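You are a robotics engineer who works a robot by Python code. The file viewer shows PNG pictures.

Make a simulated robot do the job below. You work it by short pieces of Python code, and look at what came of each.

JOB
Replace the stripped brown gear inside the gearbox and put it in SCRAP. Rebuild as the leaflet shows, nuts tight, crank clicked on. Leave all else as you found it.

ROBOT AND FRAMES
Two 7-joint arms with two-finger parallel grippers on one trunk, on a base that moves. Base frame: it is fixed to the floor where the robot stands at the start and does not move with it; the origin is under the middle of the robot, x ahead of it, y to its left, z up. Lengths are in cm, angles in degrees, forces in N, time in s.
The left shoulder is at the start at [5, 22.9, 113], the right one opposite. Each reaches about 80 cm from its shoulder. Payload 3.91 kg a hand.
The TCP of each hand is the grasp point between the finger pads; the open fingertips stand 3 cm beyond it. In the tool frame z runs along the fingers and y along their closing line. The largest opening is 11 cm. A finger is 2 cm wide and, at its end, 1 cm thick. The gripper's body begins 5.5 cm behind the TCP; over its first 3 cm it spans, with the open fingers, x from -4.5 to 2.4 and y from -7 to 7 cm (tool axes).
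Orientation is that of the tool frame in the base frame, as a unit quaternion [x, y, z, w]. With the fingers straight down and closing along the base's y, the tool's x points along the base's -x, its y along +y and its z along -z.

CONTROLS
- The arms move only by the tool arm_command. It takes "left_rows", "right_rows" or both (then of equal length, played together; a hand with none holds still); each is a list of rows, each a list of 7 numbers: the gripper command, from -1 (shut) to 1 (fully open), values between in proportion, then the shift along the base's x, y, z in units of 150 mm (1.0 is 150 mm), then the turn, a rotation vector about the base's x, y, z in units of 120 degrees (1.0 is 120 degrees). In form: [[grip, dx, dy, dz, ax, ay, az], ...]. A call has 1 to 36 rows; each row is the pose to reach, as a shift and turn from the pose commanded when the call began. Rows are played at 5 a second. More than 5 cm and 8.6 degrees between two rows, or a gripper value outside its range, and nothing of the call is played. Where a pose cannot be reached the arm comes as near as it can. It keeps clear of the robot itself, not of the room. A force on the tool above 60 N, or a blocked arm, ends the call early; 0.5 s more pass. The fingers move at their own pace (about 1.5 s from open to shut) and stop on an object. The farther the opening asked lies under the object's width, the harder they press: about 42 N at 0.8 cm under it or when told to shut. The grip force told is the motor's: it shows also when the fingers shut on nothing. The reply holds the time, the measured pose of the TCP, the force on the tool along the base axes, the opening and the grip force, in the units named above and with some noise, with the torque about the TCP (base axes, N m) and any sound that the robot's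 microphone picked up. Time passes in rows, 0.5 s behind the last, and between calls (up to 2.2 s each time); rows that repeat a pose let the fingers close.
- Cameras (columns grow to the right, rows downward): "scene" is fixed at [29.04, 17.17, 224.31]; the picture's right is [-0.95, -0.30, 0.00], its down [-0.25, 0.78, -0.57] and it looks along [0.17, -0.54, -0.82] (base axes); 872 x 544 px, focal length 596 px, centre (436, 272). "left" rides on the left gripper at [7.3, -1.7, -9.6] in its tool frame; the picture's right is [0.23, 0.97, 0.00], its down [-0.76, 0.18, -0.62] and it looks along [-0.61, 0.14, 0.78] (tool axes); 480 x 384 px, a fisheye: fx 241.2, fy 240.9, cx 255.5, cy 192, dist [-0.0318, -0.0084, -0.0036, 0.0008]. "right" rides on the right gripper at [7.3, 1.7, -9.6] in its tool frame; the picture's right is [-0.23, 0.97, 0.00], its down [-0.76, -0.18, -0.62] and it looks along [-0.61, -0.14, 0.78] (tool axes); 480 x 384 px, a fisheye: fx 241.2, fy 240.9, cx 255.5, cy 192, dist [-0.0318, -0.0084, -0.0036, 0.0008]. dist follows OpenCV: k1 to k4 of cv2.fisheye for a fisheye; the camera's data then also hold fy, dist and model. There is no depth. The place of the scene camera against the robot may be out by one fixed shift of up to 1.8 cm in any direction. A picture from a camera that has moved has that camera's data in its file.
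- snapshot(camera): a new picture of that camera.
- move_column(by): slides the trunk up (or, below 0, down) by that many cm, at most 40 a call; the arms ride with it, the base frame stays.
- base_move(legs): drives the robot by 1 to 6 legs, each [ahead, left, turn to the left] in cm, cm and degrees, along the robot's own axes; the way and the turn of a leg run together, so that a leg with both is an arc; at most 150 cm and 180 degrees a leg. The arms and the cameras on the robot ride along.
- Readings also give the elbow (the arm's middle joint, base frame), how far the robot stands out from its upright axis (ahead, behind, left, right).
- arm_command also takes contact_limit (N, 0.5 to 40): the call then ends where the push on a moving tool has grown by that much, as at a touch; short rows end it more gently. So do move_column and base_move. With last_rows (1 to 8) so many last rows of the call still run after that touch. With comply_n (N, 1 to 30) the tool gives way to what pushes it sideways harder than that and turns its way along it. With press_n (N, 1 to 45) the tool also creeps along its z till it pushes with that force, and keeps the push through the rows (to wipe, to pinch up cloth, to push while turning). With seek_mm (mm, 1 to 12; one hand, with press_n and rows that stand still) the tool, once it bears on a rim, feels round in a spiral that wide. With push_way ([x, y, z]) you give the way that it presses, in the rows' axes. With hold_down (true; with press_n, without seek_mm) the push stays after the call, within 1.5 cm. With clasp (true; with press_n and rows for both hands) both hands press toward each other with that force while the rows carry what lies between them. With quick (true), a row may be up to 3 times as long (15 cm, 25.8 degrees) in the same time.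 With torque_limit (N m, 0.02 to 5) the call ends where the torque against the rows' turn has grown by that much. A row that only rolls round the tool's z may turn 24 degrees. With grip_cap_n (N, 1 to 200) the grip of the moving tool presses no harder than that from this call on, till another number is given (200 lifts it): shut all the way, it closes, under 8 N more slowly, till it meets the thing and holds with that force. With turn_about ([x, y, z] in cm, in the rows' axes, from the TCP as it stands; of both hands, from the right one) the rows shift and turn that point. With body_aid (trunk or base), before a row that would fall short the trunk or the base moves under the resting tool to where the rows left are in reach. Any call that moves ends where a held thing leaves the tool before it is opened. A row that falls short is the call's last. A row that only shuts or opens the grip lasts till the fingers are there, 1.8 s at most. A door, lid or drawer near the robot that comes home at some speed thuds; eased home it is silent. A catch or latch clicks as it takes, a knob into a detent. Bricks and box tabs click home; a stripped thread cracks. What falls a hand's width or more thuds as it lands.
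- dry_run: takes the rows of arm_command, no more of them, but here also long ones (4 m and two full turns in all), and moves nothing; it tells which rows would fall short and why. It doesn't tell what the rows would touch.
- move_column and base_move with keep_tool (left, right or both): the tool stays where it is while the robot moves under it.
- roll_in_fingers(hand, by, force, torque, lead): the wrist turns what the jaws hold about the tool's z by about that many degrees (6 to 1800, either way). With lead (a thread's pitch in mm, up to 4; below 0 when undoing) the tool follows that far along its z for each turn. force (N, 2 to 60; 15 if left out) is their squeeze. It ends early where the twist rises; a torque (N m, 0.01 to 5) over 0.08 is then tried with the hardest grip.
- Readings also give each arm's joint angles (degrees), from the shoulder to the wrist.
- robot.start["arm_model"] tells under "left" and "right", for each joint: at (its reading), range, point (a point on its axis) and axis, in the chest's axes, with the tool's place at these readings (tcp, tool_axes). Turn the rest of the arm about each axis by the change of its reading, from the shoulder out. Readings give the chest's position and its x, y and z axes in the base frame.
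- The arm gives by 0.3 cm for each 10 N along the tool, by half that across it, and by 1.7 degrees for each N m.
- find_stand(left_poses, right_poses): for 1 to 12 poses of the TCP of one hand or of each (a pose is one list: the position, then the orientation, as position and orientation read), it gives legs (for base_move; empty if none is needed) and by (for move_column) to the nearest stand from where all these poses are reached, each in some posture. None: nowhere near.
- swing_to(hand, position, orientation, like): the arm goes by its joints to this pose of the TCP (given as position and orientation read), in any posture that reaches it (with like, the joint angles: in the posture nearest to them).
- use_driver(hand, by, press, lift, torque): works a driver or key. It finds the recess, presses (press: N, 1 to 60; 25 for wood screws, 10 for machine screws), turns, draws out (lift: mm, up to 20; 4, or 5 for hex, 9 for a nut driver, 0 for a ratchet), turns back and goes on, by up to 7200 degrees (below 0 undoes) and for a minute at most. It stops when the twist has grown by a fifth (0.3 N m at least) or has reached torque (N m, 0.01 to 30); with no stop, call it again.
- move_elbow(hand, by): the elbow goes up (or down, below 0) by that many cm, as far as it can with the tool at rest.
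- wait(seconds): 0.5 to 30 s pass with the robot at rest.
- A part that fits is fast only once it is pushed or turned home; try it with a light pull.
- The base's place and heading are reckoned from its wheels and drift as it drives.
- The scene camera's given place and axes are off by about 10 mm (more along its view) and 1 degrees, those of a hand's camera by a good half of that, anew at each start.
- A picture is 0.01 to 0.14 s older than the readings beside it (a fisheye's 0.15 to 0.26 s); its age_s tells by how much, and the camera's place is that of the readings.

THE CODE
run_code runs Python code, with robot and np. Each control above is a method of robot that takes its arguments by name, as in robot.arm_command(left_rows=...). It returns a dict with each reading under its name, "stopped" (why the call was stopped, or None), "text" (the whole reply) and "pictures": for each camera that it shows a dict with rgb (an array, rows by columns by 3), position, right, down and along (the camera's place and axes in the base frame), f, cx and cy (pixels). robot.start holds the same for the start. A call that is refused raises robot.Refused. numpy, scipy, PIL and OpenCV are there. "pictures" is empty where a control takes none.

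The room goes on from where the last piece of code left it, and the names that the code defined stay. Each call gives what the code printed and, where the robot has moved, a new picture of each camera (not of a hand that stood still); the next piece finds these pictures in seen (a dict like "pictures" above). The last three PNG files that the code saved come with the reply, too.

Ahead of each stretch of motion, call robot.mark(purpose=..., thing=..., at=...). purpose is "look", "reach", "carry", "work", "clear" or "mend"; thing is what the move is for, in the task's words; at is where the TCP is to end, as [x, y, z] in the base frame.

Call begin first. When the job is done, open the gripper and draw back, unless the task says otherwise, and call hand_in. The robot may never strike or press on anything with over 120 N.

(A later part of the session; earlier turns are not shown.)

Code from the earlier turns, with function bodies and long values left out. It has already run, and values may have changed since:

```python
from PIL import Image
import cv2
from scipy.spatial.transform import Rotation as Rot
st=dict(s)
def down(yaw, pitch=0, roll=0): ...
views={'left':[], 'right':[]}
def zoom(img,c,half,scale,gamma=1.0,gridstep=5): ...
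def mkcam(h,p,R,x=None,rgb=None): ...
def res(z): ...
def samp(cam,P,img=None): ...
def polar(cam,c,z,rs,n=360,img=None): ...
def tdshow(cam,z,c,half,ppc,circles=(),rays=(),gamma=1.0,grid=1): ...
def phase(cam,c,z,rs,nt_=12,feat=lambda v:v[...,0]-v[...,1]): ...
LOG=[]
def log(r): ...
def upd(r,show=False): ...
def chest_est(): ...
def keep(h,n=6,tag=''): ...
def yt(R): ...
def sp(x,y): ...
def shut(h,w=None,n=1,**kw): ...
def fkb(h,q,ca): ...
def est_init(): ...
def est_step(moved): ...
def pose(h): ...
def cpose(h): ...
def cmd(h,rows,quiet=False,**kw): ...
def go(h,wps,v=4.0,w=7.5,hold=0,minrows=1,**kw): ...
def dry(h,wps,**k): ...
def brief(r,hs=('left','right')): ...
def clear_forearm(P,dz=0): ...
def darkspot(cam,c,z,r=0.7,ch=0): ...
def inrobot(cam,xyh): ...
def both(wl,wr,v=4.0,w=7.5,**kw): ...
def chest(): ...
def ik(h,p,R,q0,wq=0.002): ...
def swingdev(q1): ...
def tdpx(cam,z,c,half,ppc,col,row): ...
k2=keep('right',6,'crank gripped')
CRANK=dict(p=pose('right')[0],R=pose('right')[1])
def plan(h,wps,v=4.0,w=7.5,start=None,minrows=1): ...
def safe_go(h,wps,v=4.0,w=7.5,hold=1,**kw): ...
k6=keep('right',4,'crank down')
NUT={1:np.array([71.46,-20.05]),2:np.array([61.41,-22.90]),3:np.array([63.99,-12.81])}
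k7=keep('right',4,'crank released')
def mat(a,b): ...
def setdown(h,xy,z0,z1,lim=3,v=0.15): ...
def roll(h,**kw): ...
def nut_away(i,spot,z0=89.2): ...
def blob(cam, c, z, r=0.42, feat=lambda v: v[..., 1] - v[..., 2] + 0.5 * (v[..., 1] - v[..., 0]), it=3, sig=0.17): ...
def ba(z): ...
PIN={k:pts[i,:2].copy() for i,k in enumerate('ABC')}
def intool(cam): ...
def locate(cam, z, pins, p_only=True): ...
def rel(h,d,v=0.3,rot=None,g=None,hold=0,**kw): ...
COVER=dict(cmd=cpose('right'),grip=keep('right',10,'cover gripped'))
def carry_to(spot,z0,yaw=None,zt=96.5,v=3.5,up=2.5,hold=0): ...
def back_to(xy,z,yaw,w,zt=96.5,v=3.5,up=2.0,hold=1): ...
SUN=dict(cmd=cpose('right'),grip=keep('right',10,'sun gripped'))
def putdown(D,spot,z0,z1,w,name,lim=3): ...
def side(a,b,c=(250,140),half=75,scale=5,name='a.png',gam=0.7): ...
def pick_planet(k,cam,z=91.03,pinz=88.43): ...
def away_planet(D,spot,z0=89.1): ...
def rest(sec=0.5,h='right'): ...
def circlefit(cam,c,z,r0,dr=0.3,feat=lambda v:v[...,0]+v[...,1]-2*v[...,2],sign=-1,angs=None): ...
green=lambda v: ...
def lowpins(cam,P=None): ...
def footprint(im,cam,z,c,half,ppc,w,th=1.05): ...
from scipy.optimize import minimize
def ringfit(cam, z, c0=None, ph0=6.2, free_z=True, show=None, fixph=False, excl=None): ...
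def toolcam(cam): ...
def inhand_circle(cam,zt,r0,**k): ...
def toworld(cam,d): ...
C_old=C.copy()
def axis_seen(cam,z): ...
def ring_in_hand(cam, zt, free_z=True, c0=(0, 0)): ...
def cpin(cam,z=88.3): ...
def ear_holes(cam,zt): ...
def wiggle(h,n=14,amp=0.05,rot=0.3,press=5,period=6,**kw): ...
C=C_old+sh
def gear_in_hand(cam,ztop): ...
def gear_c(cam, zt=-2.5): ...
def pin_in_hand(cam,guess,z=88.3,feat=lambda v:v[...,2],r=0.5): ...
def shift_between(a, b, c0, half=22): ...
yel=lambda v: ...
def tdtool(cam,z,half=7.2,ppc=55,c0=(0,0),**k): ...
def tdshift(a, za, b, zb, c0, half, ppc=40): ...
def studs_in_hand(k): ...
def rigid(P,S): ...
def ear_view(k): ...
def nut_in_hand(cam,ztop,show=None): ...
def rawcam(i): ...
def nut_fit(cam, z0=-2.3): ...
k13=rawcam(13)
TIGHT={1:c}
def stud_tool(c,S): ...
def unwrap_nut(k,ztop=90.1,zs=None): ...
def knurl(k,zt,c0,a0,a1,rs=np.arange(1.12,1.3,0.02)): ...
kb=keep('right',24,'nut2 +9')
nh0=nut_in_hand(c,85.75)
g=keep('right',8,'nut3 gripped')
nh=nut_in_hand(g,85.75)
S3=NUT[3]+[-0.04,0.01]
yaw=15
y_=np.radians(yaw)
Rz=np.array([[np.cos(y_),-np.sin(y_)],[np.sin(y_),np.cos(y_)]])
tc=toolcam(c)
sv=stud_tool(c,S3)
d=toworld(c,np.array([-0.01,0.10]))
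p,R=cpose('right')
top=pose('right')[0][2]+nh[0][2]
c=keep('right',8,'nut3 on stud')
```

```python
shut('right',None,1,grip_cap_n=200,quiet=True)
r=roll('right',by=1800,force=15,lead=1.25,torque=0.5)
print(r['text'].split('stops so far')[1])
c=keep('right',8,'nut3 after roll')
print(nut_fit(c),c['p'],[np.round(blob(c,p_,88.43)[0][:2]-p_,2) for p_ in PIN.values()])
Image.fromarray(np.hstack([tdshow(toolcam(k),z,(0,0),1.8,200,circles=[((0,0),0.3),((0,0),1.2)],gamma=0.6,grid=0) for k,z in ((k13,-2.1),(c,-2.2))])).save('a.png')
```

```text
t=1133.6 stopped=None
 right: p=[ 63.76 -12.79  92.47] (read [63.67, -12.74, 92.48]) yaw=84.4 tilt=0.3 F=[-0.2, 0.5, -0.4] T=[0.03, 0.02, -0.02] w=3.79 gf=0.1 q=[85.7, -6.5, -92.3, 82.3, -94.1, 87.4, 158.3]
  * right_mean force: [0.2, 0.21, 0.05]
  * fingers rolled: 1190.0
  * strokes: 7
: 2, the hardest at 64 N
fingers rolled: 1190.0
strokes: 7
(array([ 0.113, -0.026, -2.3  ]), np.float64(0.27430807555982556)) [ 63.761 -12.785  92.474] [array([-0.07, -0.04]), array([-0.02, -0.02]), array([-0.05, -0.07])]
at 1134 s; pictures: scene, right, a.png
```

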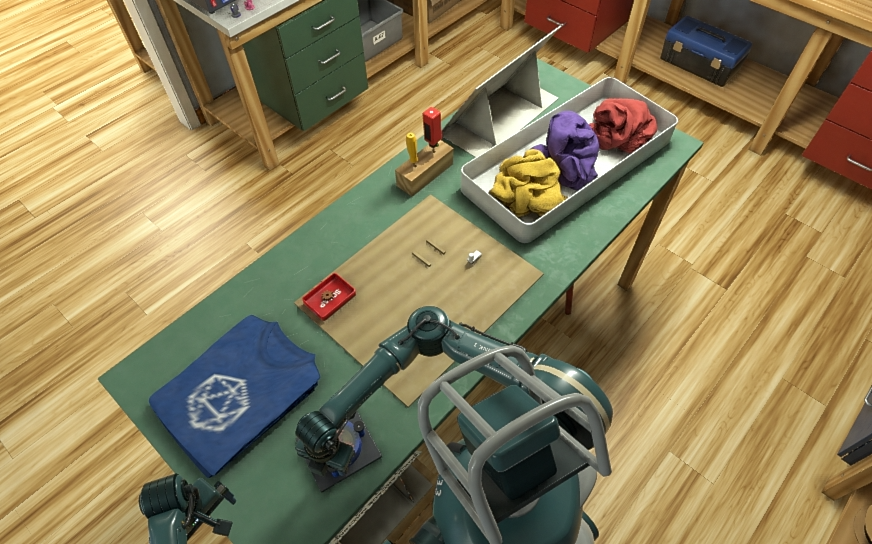

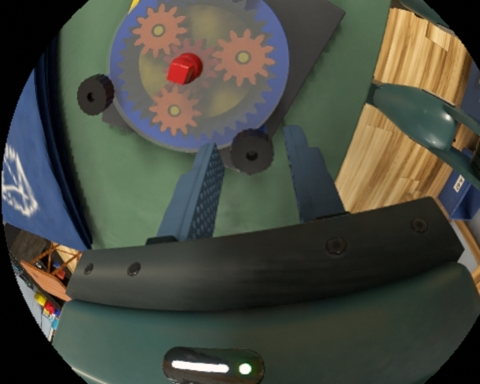

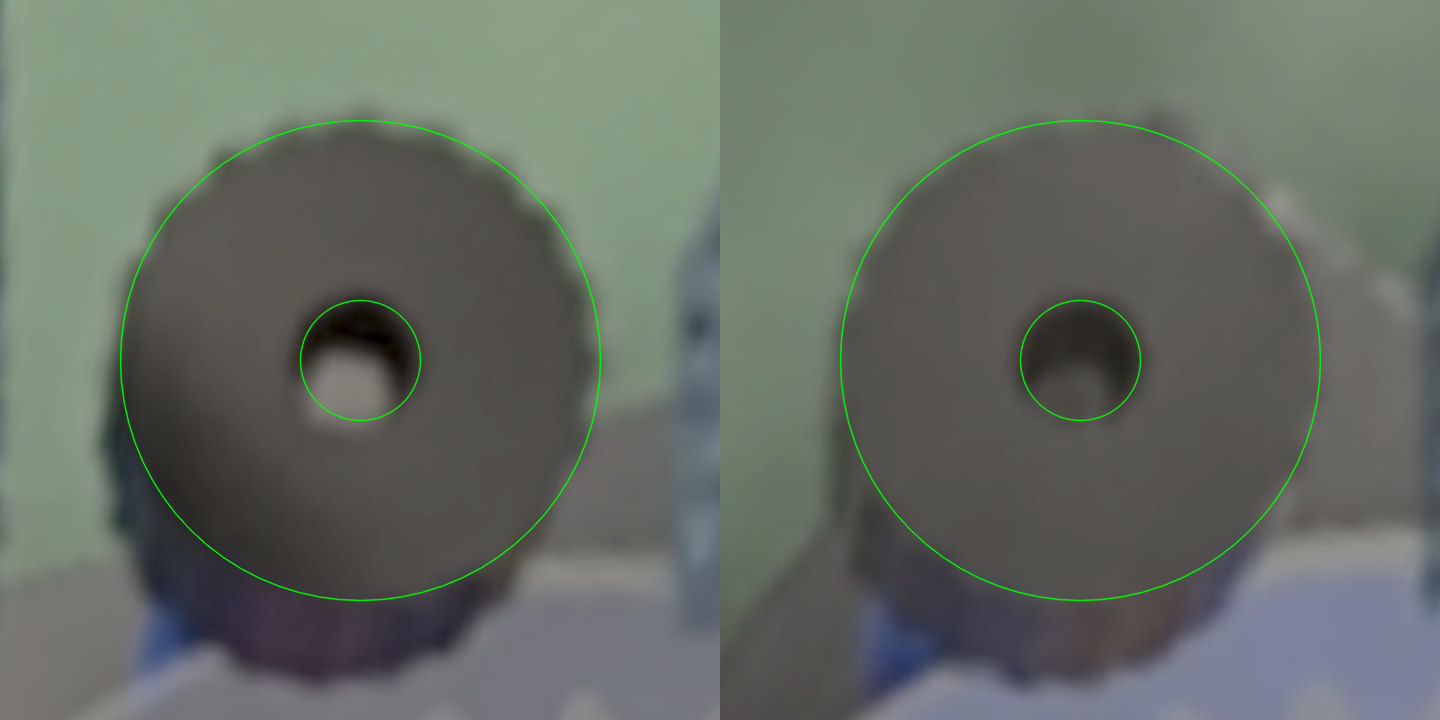

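```python
r=roll('right',by=900,force=15,lead=1.25,torque=0.5)
print(r['text'].split('stops so far')[1])
c=keep('right',8,'nut3 after roll 2')
print(c['p'],[np.round(blob(c,p_,88.43)[0][:2]-p_,2) for p_ in PIN.values()])
Image.fromarray(np.hstack([tdshow(toolcam(k),z,(0,0),1.8,200,circles=[((0,0),0.3),((0,0),1.2)],gamma=0.6,grid=0) for k,z in ((k13,-2.1),(c,-(c['p'][2]-90.08)))])).save('a.png')
Image.fromarray(tdshow(c,88.43,C,8,55,circles=[(p,0.3) for p in PIN.values()]+[(p,0.3) for p in NUT.values()],gamma=0.8)).save('b.png')
```

```text
t=1214.0 stopped=the twist at the wrist rose to the torque asked for
 right: p=[ 63.78 -12.79  92.34] (read [63.82, -12.73, 92.47]) yaw=-170.0 tilt=0.3 F=[-0.1, 0.7, 0.4] T=[0.05, 0.0, 0.0] w=3.74 gf=0.1 q=[88.5, -6.8, -95.5, 82.2, -91.0, 84.4, 52.9]
  * right_mean force: [-0.24, 0.0, -0.08]
  * fingers rolled: 609.0
  * strokes: 10
: 2, the hardest at 64 N
fingers rolled: 609.0
strokes: 10
stopped: the twist at the wrist rose to the torque asked for
[ 63.784 -12.79   92.343] [array([-0.06, -0.03]), array([-0.01, -0.04]), array([-0.03, -0.08])]
at 1214 s; pictures: scene, right, a.png, b.png
```

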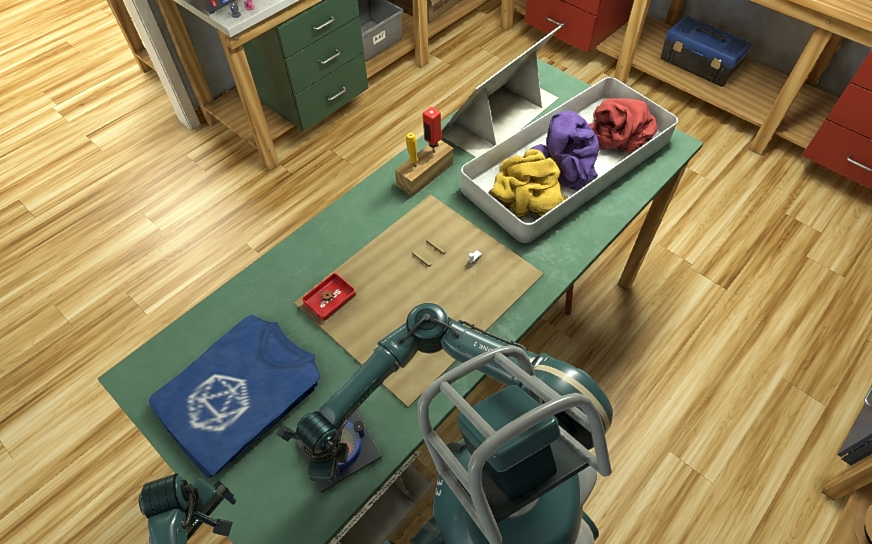

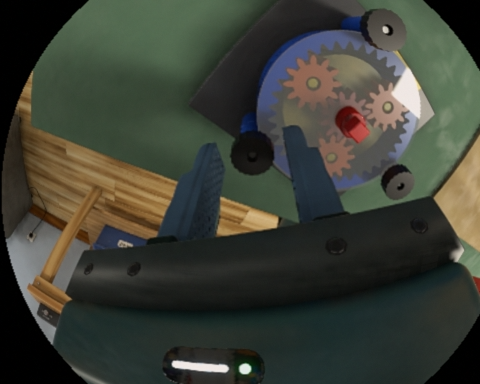

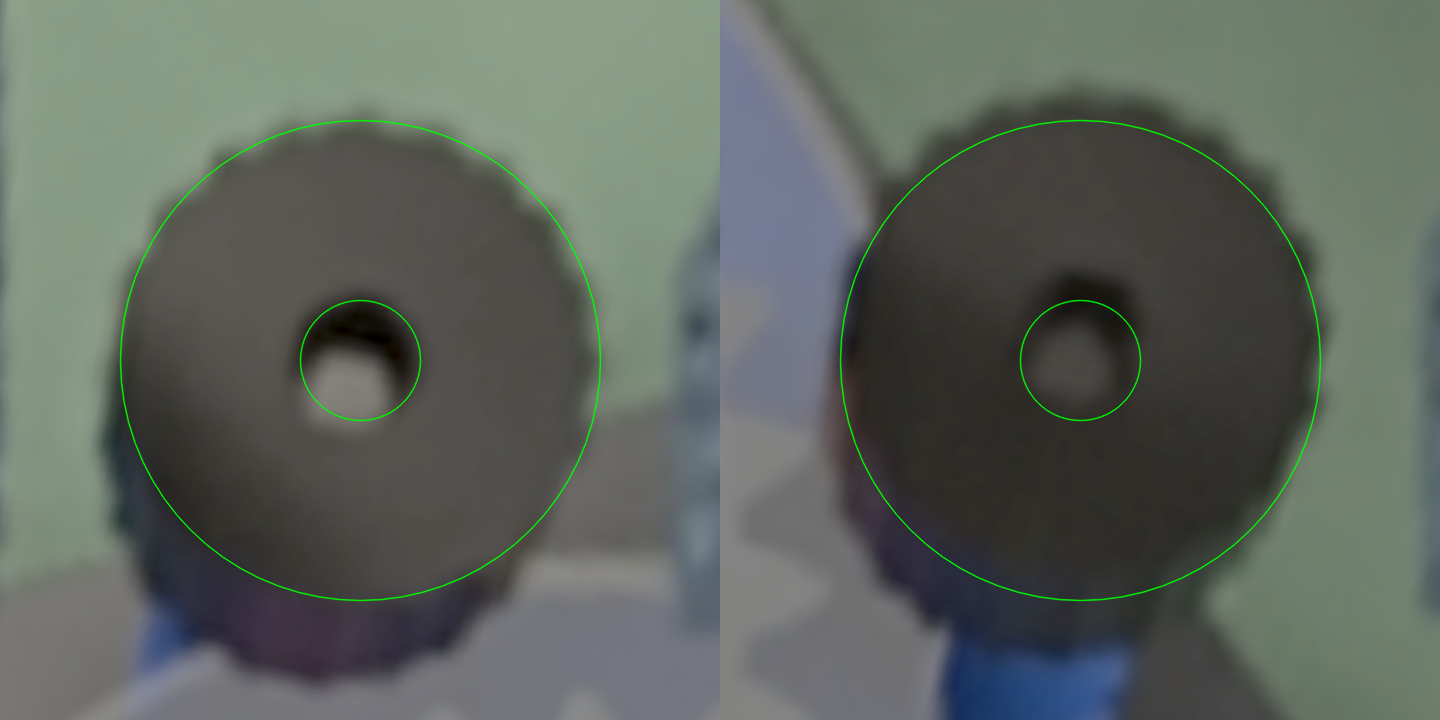

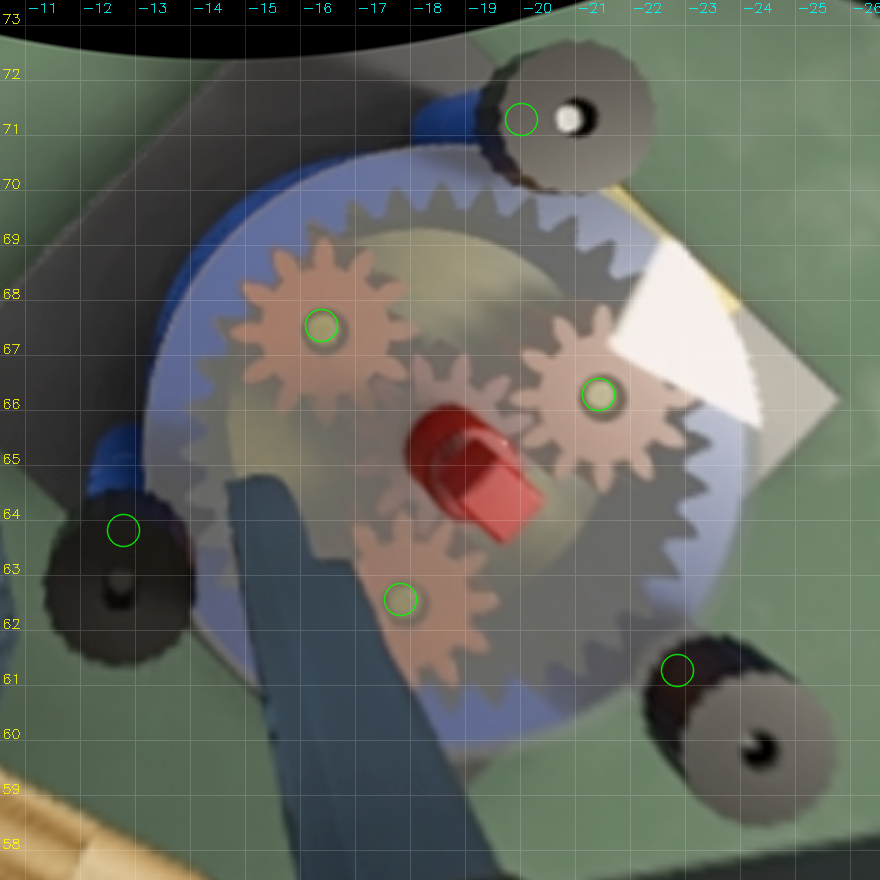

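```python
TIGHT[3]=c
print({k:(type(v).__name__ if isinstance(v,dict) else v) for k,v in CRANK.items()})
for i in range(4,12):
    v=views['right'][i]; print(i,v['tag'],v['tcp'],np.round(yt(Rot.from_quat(v['quat'])),1),v['w'],v['q'],v['stance'])
for nm in ('k2','k6','k7'):
    k=globals()[nm]; print(nm,type(k), k.get('p') if isinstance(k,dict) else None, k['raw']['tag'] if isinstance(k,dict) and 'raw' in k else None)
ims=[zoom(views['right'][i]['rgb'],(250,120),100,2,0.8,0) for i in range(4,12)]
for im,i in zip(ims,range(4,12)): cv2.putText(im,f"{i} {views['right'][i]['tag']}",(4,16),0,0.55,(255,255,0),1)
Image.fromarray(np.vstack([np.hstack(ims[k*4:k*4+4]) for k in range(2)])).save('a.png')
Image.fromarray(np.hstack([zoom(views['right'][i]['rgb'],(250,130),75,5,0.8,0) for i in (6,7)])).save('b.png')
Image.fromarray(np.hstack([zoom(views['right'][i]['rgb'],(250,130),75,5,0.8,0) for i in (10,11)])).save('c.png')
```

```text
{'p': array([ 65.572, -18.632,  93.059]), 'R': Rotation.from_matrix(array([[ 0.696,  0.718, -0.   ],
                            [ 0.718, -0.696, -0.006],
                            [-0.004,  0.004, -1.   ]])), 'rest': array([ 46.08, -80.66,  87.67]), 'restyaw': -118}
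4 over crank [ 65.7  -18.3   97.37] [-133.1    0.2] 7.0 [ 106.4   -1.8 -104.5   81.6  -71.5   78.3    6.1] 5
5 crank pre [ 65.63 -18.57  93.  ] [-134.     0.3] 3.23 [ 102.5   -1.9 -107.8   82.3  -74.8   74.4    8. ] 5
6 crank gripped [ 65.63 -18.56  93.  ] [-134.     0.3] 1.75 [ 102.5   -1.9 -107.8   82.3  -74.8   74.4    8. ] 5
7 crank pulled [ 65.66 -18.68  93.94] [-134.     0.3] 1.75 [ 104.    -2.  -107.9   82.2  -73.2   74.6    7.5] 5
8 near peg [ 42.17 -77.82  93.08] [-133.9    0.2] 1.75 [ 107.6   68.2 -119.1   66.3  -79.    81.   -76.6] 5
9 crank over rest [ 46.07 -80.74  88.94] [-118.     0.3] 1.75 [  95.    55.5 -115.9   44.9  -72.4   76.8 -101.5] 5
10 crank down [ 46.03 -80.66  87.64] [-118.     0.3] 1.75 [  93.2   55.  -115.5   44.1  -72.    75.5 -101.9] 5
11 crank released [ 46.03 -80.66  87.64] [-118.     0.3] 3.75 [  93.2   55.  -115.5   44.1  -72.    75.5 -101.9] 5
k2 <class 'dict'> [ 65.572 -18.632  93.059] crank gripped
k6 <class 'dict'> [ 46.187 -80.631  87.673] crank down
k7 <class 'dict'> [ 46.187 -80.631  87.673] crank released
at 1214 s; pictures: a.png, b.png, c.png
```

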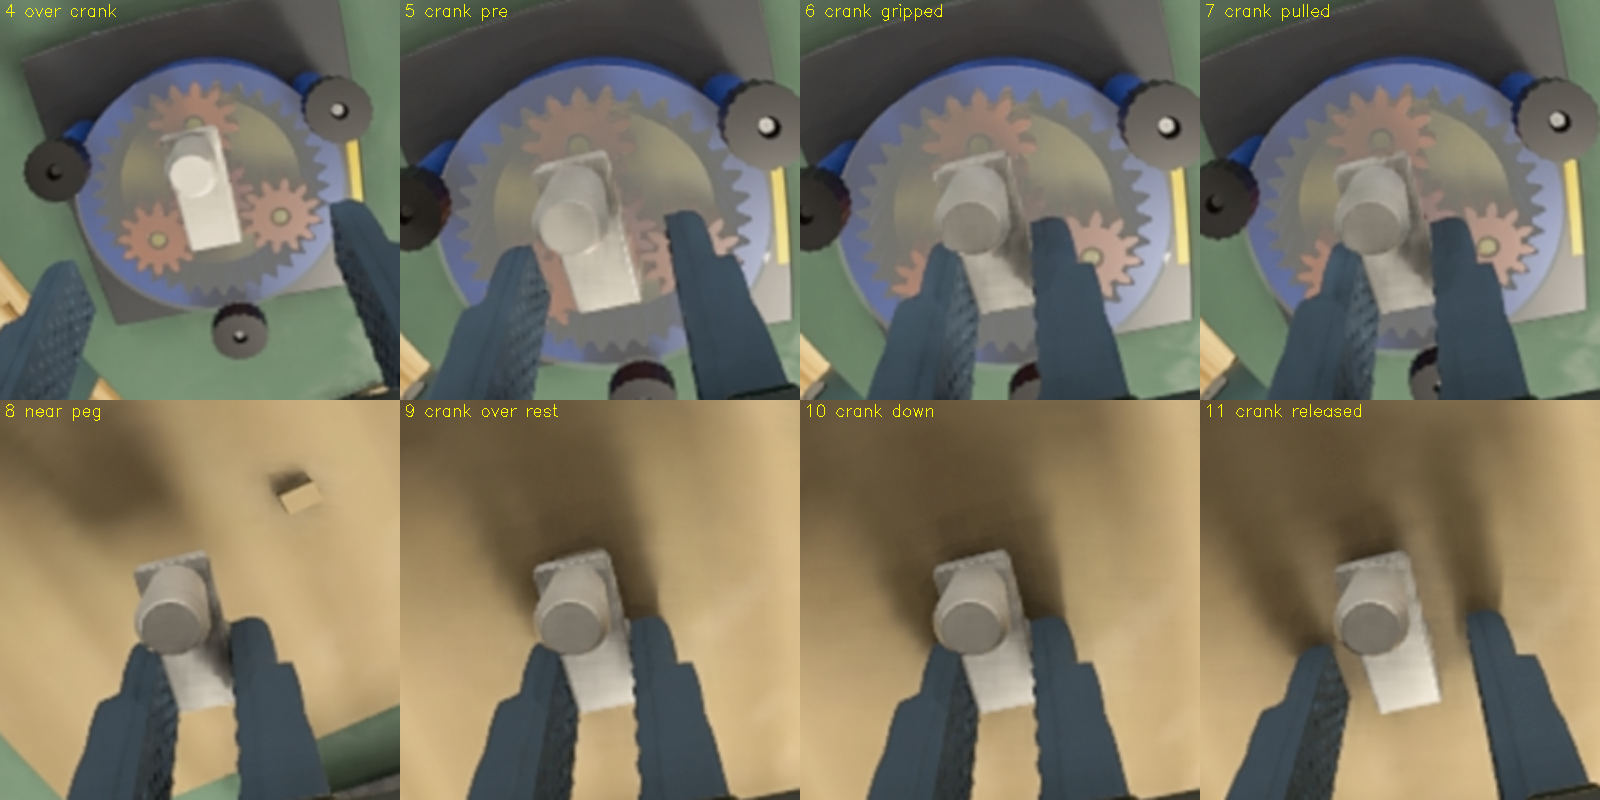

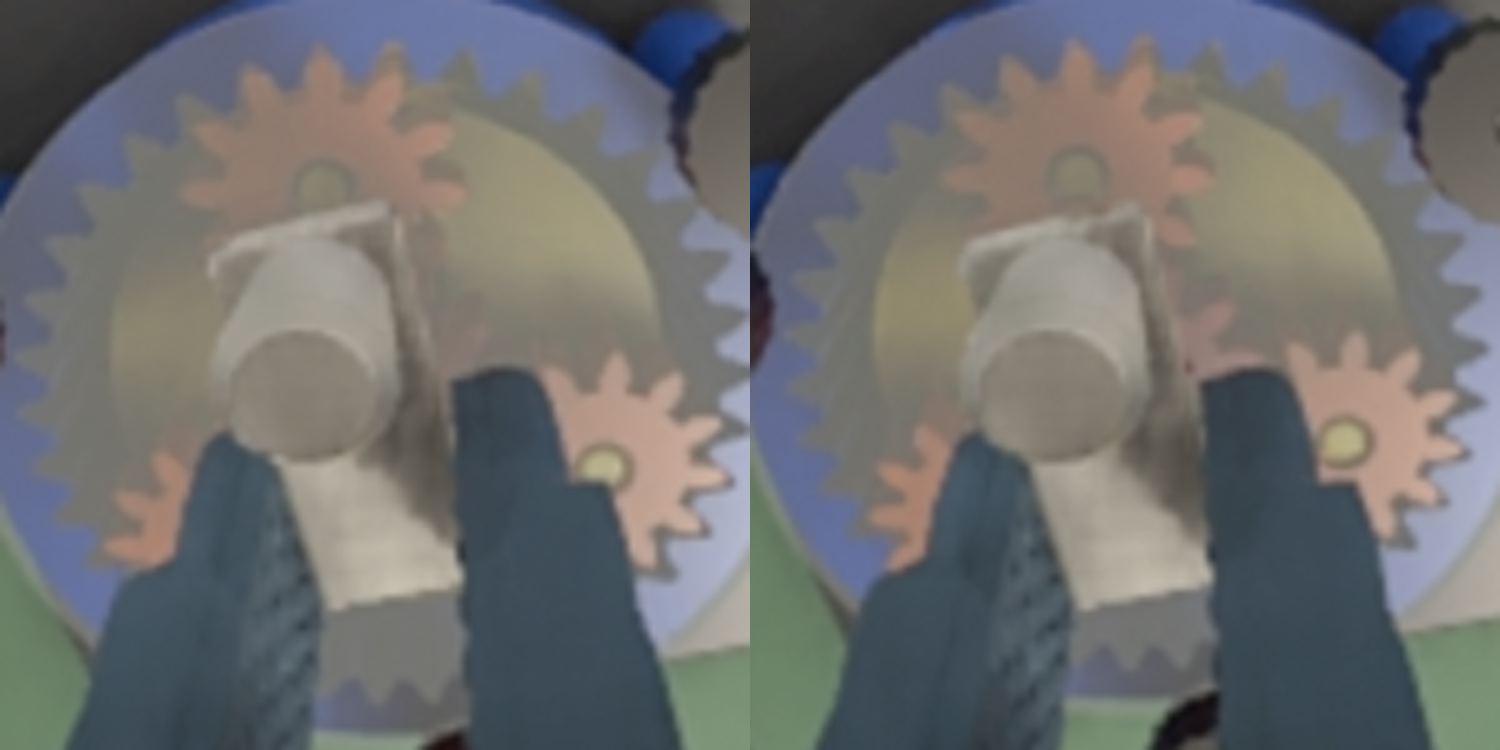

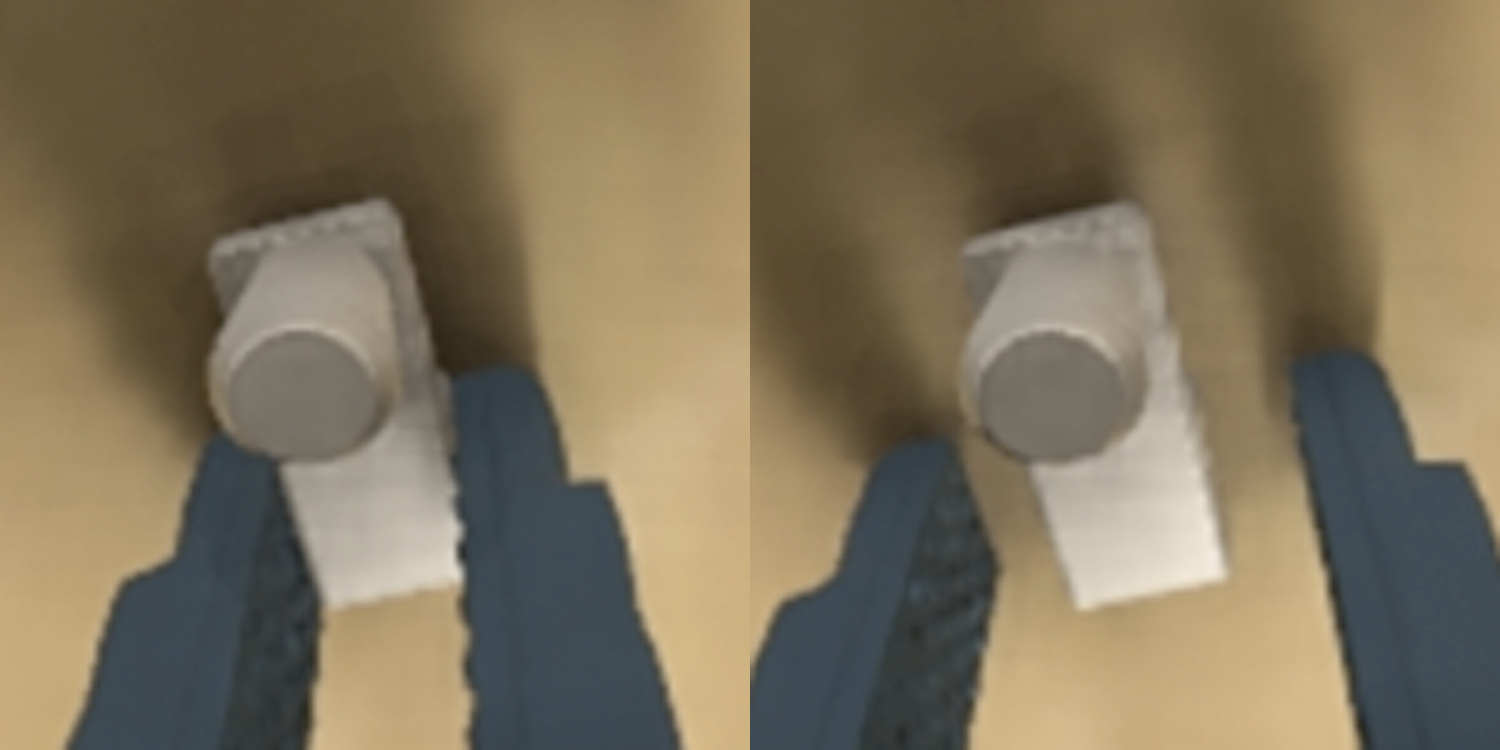

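```python
p,R=cpose('right'); tgt=np.array([46.1,-80.66]); u=(tgt-p[:2]); u/=np.linalg.norm(u); Rt=down(-118)
robot.mark(purpose='reach',thing='crank',at=[*tgt,87.75])
wps=[(p+[0,0,2.5],None,None),([*(p[:2]+u*4),98],None,None),([*(tgt-u*5),97],Rt,None),([*(tgt-u*0.6),93],Rt,None),([*tgt,91],None,None),([*tgt,87.85],None,None)]
r=safe_go('right',wps,v=3.8,hold=3)
c=keep('right',8,'crank before grip')
side(k7,c,name='a.png',c=(250,130),gam=0.8)
for c0,z,h_ in (((0.7,0),86.2,1.0),((-2.6,0),86.2,1.0),((-2,0),88.6,0.9)):
    print(c0,tdshift(k7,z,c,z,c0,h_))
```

```text
t=1219.3 stopped=None
 right: p=[ 46.07 -80.58  87.84] (read [46.03, -80.59, 87.92]) yaw=-117.8 tilt=0.2 F=[-0.8, -0.1, -0.6] T=[-0.02, 0.01, 0.02] w=3.74 gf=0.1 q=[81.7, 55.8, -93.6, 43.1, -85.7, 79.5, -101.4]
  * right_mean force: [0.01, 0.22, -0.18]
  est-cmd [-0.03  0.08 -0.01]
(0.7, 0) (array([0.02 , 0.106]), np.float64(0.97))
(-2.6, 0) (array([0.029, 0.13 ]), np.float64(0.85))
(-2, 0) (array([0.029, 0.064]), np.float64(0.87))
at 1219 s; pictures: scene, right, a.png
```

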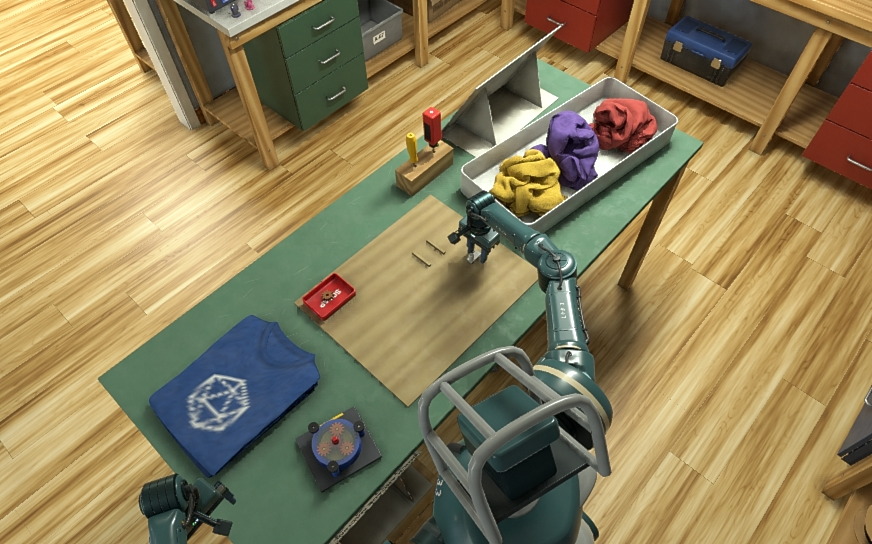

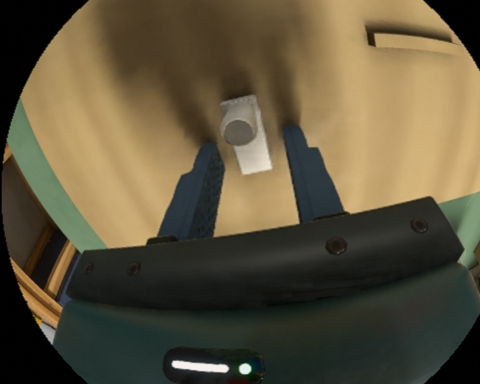

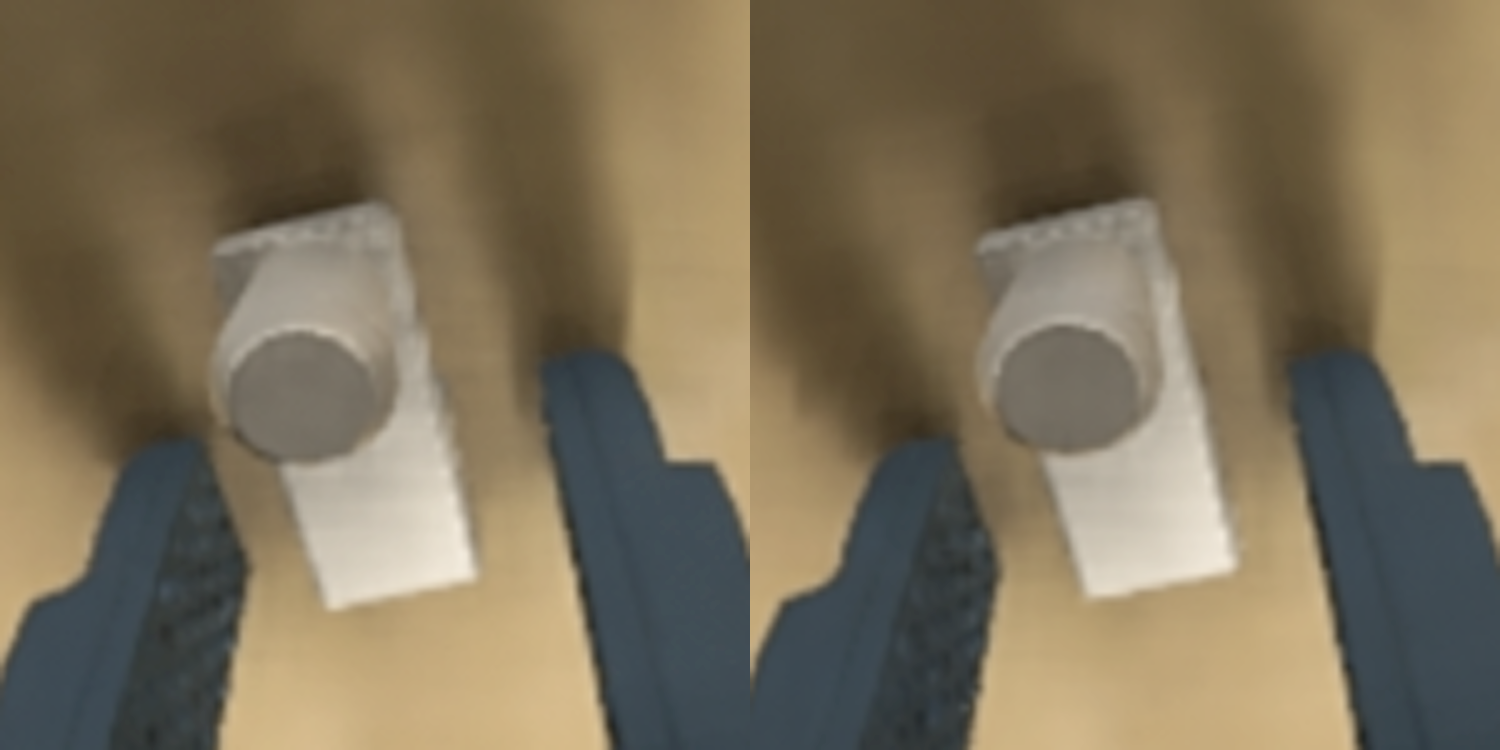

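```python
def sq_show(k,z=90.8,a0=46):
    im=tdshow(k,z,C,1.2,200,gamma=0.9,grid=0)
    cs=[C+0.707*np.array([np.cos(np.radians(a0+45+90*i)),np.sin(np.radians(a0+45+90*i))]) for i in range(4)]
    px=lambda p:(int(round((C[1]+1.2-p[1])*200)),int(round((C[0]+1.2-p[0])*200)))
    for i in range(4): cv2.line(im,px(cs[i]),px(cs[(i+1)%4]),(0,255,0),1,cv2.LINE_AA)
    return im
def sq_fit(k,z=90.8):
    img=k['rgb'].astype(np.float32); F=img[...,:1].copy()
    t=np.linspace(-0.33,0.33,15)
    def cost(x):
        o=0
        for i in range(4):
            a=np.radians(x[2]*10+90*i); n=np.array([np.cos(a),np.sin(a)]); e=np.array([-n[1],n[0]])
            P=lambda d:np.c_[C+x[:2]+(0.5+d)*n+t[:,None]*e,np.full(15,z)][None]
            o+=np.linalg.norm(samp(k,P(-0.06),img)-samp(k,P(0.06),img),axis=-1).mean()**0.7
        return -o
    x0=np.array([0,0,4.6]); o=minimize(cost,x0,method='Nelder-Mead',options=dict(initial_simplex=np.vstack([x0,x0+np.diag([0.06,0.06,0.3])]),xatol=0.003))
    return np.round(o.x[:2],3),round(o.x[2]*10,1)
L=[SUN['seated'],COVER['seated'],TIGHT[3]]
for k in L: print(sq_fit(k))
Image.fromarray(np.hstack([sq_show(k) for k in L])).save('a.png')
# the same square as first found, with the crank's hand yaw at -134
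k=COVER['grip']; Csave=C; C=C_old; print('original',sq_fit(k),sq_fit(COVER['up'])); C=Csave
```

```text
(array([-0.052,  0.014]), np.float64(47.7))
(array([-0.056,  0.013]), np.float64(48.7))
(array([-0.071, -0.04 ]), np.float64(47.0))
original (array([-0.036,  0.026]), np.float64(47.0)) (array([ 0.014, -0.063]), np.float64(45.0))
at 1219 s; pictures: a.png
```

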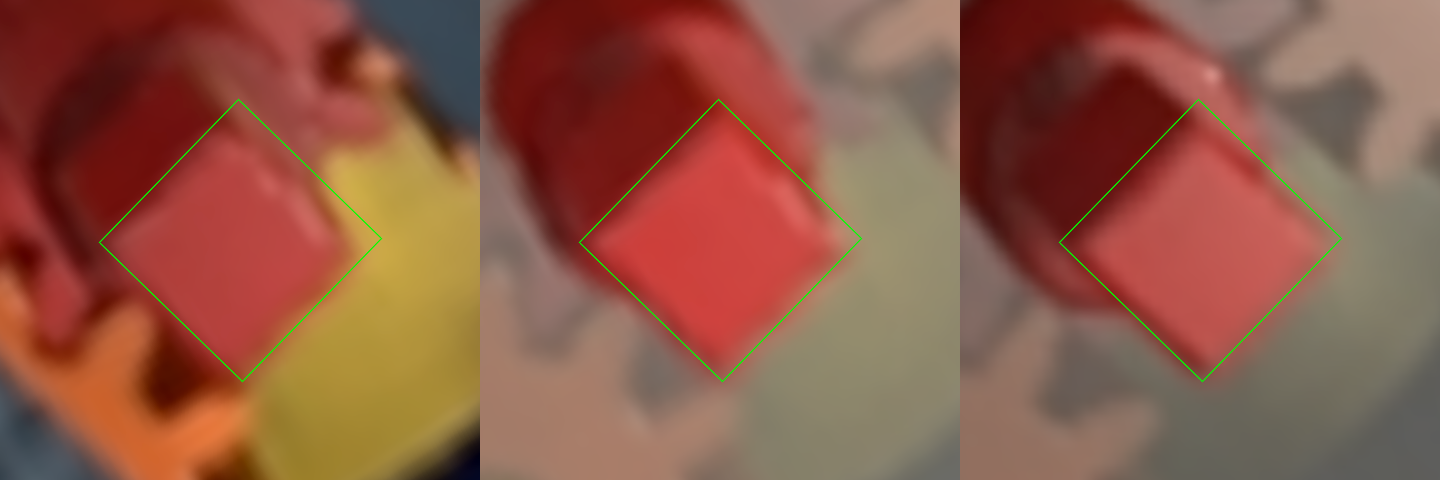

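```python
p,R=cpose('right'); d=toworld(c,np.array([0.025,0.11]))
r=go('right',[([p[0]+d[0],p[1]+d[1],87.72],None,None),(None,None,-1.0)],v=0.2,hold=4)
g=keep('right',8,'crank regripped')
print('w',st['right_width'],st['right_grasp_force'])
for c0,z,h_ in (((0.7,0),86.2,1.0),((-2.6,0),86.2,1.0),((-2,0),88.6,0.9)):
    print(c0,tdshift(k6,z,g,z+g['p'][2]-k6['p'][2],c0,h_))
assert 1.65<st['right_width']<1.85 and st['right_grasp_force']>30
SQ=C+[-0.05,0.0]
robot.mark(purpose='carry',thing='crank',at=[*SQ,93.05])
r=carry_to(SQ,94.3,yaw=-133.7,zt=98.5,v=3.8,hold=3)
c=keep('right',8,'crank over square')
k3=mkcam('right',views['right'][7]['tcp'],Rot.from_quat(views['right'][7]['quat']),rgb=views['right'][7]['rgb']); k3['p']=k2['p']+[0,0,0.92]; k3['R']=k2['R']
side(k3,c,name='a.png',c=(250,130),gam=0.8)
for nm,k in (('gripped',k2),('pulled',k3),('now',c)):
    print(nm,k['p'],[np.round(pin_in_hand(k,q,88.43,feat=yel,r=0.42)[0],3) for q in ((-3,0),(1.5,2.6))])
print(shift_between(k2,c,(236,134),16),shift_between(k6,g,(236,134),16),shift_between(k6,g,(252,165),10),shift_between(k2,k6,(236,134),16))
```

```text
t=1220.4 stopped=None
 right: p=[ 46.23 -80.65  87.82] (read [46.17, -80.83, 87.77]) yaw=-117.7 tilt=0.2 F=[0.1, 0.4, -0.4] T=[-0.04, 0.0, -0.02] w=1.73 gf=42.4 q=[81.6, 55.3, -93.6, 42.3, -85.6, 79.4, -101.8]
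  * right_mean force: [-0.38, 0.01, 0.02]
  est-cmd [0.04 0.09 0.1 ]
w 1.73 42.4
(0.7, 0) (array([-0.027,  0.016]), np.float64(0.99))
(-2.6, 0) (array([0.005, 0.024]), np.float64(0.96))
(-2, 0) (array([-0.031,  0.025]), np.float64(0.97))
t=1225.5 stopped=None
 right: p=[ 65.46 -18.5   94.3 ] (read [65.51, -18.48, 94.23]) yaw=-133.5 tilt=0.1 F=[-0.5, -0.6, -1.3] T=[-0.01, -0.01, 0.02] w=1.73 gf=41.6 q=[87.5, 0.6, -90.4, 82.7, -92.5, 89.2, 9.4]
  * right_mean force: [-0.03, 0.1, -0.17]
  est-cmd [0.04 0.03 0.  ]
gripped [ 65.572 -18.632  93.059] [array([-3.069, -0.071, -4.629]), array([ 1.385,  2.594, -4.629])]
pulled [ 65.572 -18.632  93.979] [array([-3.031, -0.056, -5.549]), array([ 1.487,  2.569, -5.549])]
now [ 65.464 -18.504  94.303] [array([-2.939,  0.012, -5.873]), array([ 1.579,  2.617, -5.873])]
(array([ 0.487, -0.557]), np.float64(0.9230985045433044)) (array([ 0.32 , -0.312]), np.float64(0.9550418257713318)) (array([ 2.059, -1.089]), np.float64(0.9769216775894165)) (array([0.2  , 0.031]), np.float64(0.8682706356048584))
at 1226 s; pictures: scene, right, a.png
```

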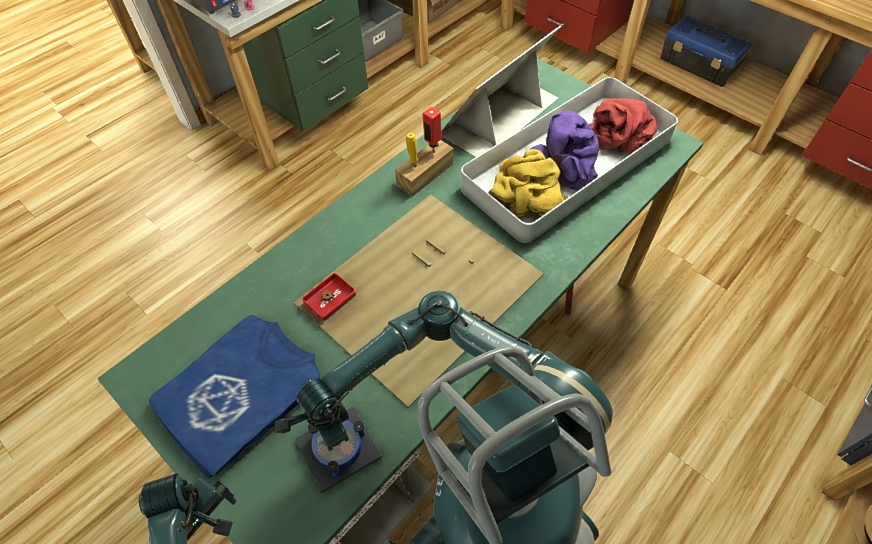

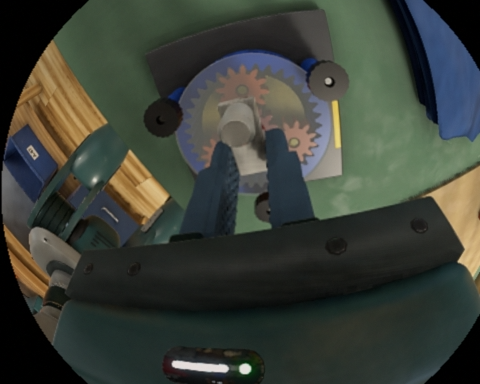

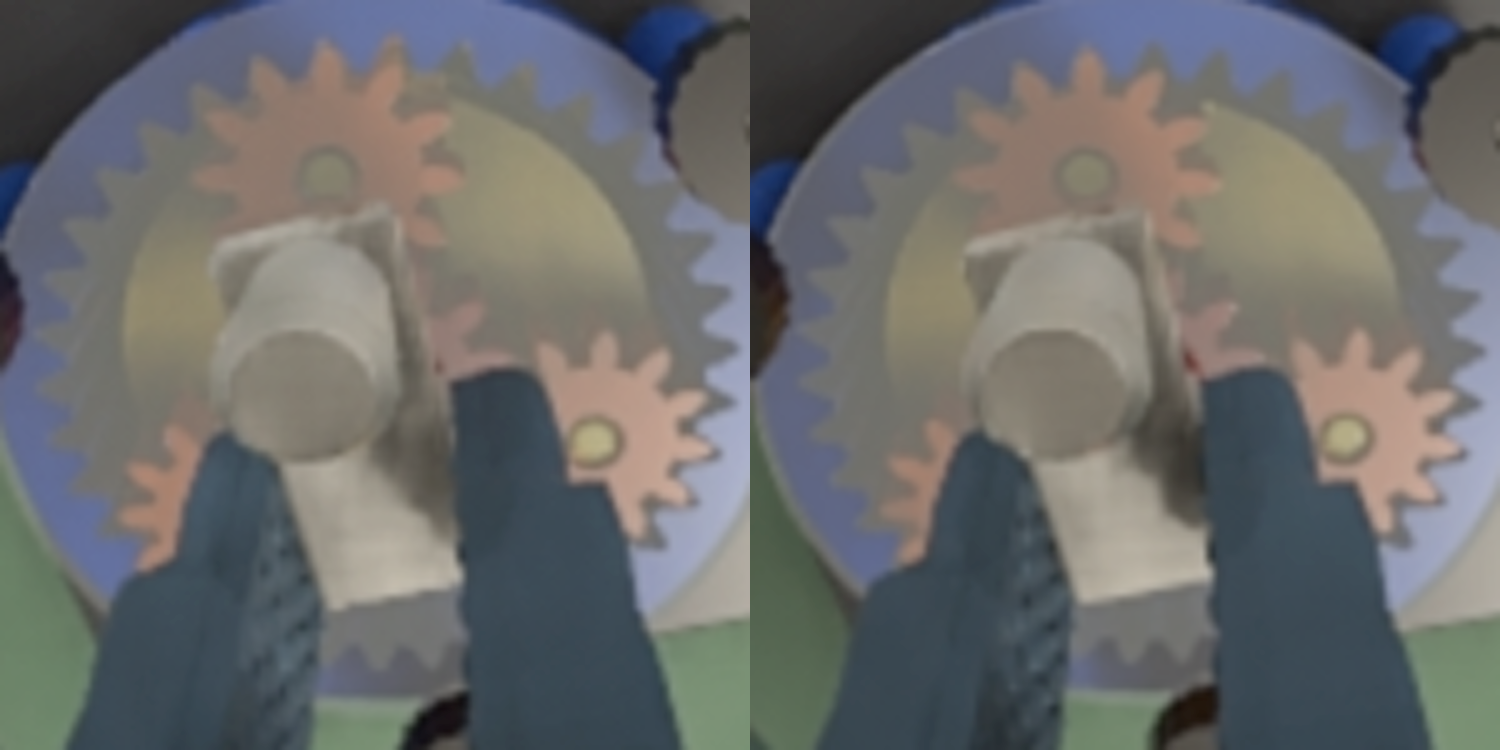

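```python
d=toworld(c,np.array([0.12,0.025]))
p,R=cpose('right')
r=go('right',[([p[0]+d[0],p[1]+d[1],94.1],None,None),([p[0]+d[0],p[1]+d[1],92.85],None,None)],v=0.1,contact_limit=4)
print([l for l in r['text'].split('\n') if 'sound' in l or 'click' in l])
c=keep('right',8,'crank lowered')
side(k2 if c['p'][2]<93.5 else k3,c,name='a.png',c=(250,130),gam=0.8)
print(c['p'],[np.round(pin_in_hand(c,q,88.43,feat=yel,r=0.42)[0],3) for q in ((-3,0),(1.5,2.6))],shift_between(k2,c,(236,134),16))
```

```text
t=1229.3 stopped=stopped in row 17 (right hand): the force on the tool changed by as much as was asked; the commanded pose now lies on the row's line, as far along as the tool got
 right: p=[ 65.35 -18.52  93.22] (read [65.37, -18.58, 93.21]) yaw=-133.4 tilt=0.0 F=[-0.2, -0.4, 1.1] T=[-0.02, 0.01, -0.01] w=1.73 gf=41.7 q=[86.5, 0.7, -91.2, 82.8, -93.3, 88.3, 9.4]
  * heard: snap
[]
[ 65.351 -18.521  93.217] [array([-3.07 , -0.02 , -4.787]), array([ 1.441,  2.624, -4.787])] (array([ 0.563, -0.62 ]), np.float64(0.9191008806228638))
at 1229 s; pictures: scene, right, a.png
```

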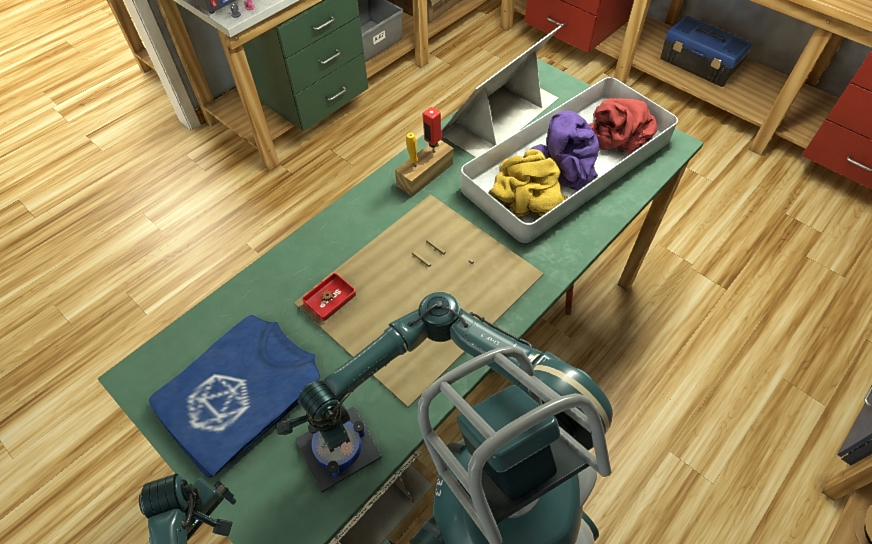

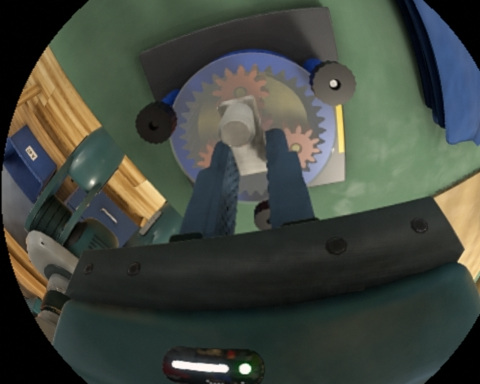

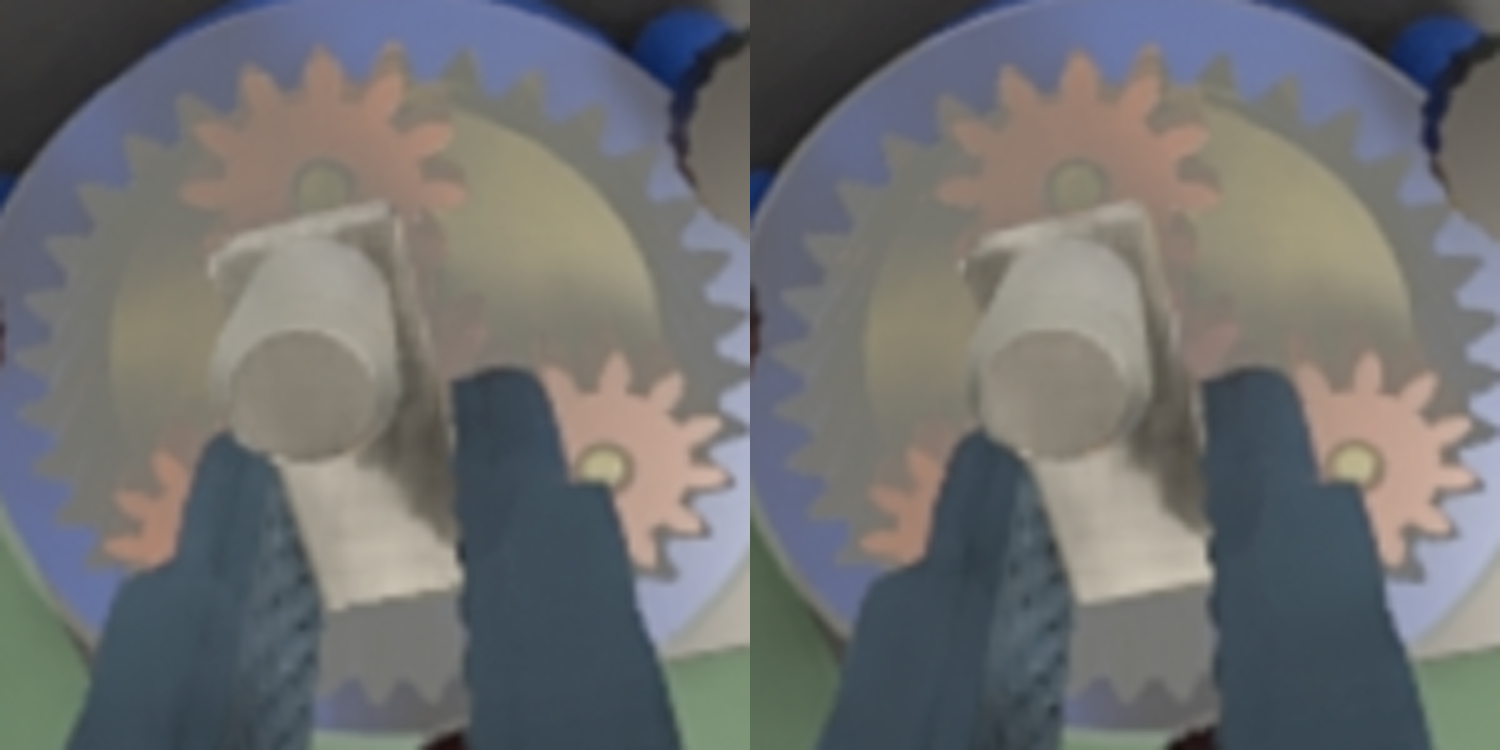

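```python
print(type(LOG),len(LOG))
for i,e in enumerate(LOG):
    t=e if isinstance(e,str) else (e.get('text','') if isinstance(e,dict) else str(e))
    if 'heard' in t: print(i,[l for l in t.split('\n') if l.startswith(('heard','time_s','right_position','right_wrist','stopped'))])
print(r['text'])
```

```text
<class 'list'> 205
time_s: 1229.3
left_position: [80.53, 6.7, 103.06]
left_orientation: [0.175, 0.985, -0.003, 0.0]
left_wrist_force: [-0.1, 0.1, -0.5]
left_torque: [-0.02, 0.01, 0.01]
left_width: 10.94
left_grasp_force: 0.1
left_joint angles: [120.8, 67.0, -116.5, 99.6, -78.1, 90.1, -144.0]
left_elbow: [61.77, 30.54, 121.48]
right_position: [65.37, -18.58, 93.21]
right_orientation: [0.919, 0.395, 0.0, 0.0]
right_wrist_force: [-0.2, -0.4, 1.1]
right_torque: [-0.02, 0.01, -0.01]
right_width: 1.73
right_grasp_force: 41.7
right_joint angles: [86.5, 0.7, -91.2, 82.8, -93.3, 88.3, 9.4]
right_elbow: [46.83, -42.45, 113.52]
right joints allow a turn about the tool's z of: [160.0, -180.0]
trunk travel left (down, up): [-37.1, 13.2]
robot x, y, heading: [24.05, -7.13, -26.3]
stands out: [48.9, 29.5, 57.4, 29.5]
chest position: [24.03, -7.31, 115.19]
chest axes: [[0.897, -0.4421, 0.0], [0.4421, 0.897, 0.0], [-0.0001, 0.0, 1.0]]
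heard: snap
stops so far: 2, the hardest at 64 N
stopped in row 17 (right hand): the force on the tool changed by as much as was asked; the commanded pose now lies on the row's line, as far along as the tool got
at 1229 s; pictures: none, as the robot has not moved
```

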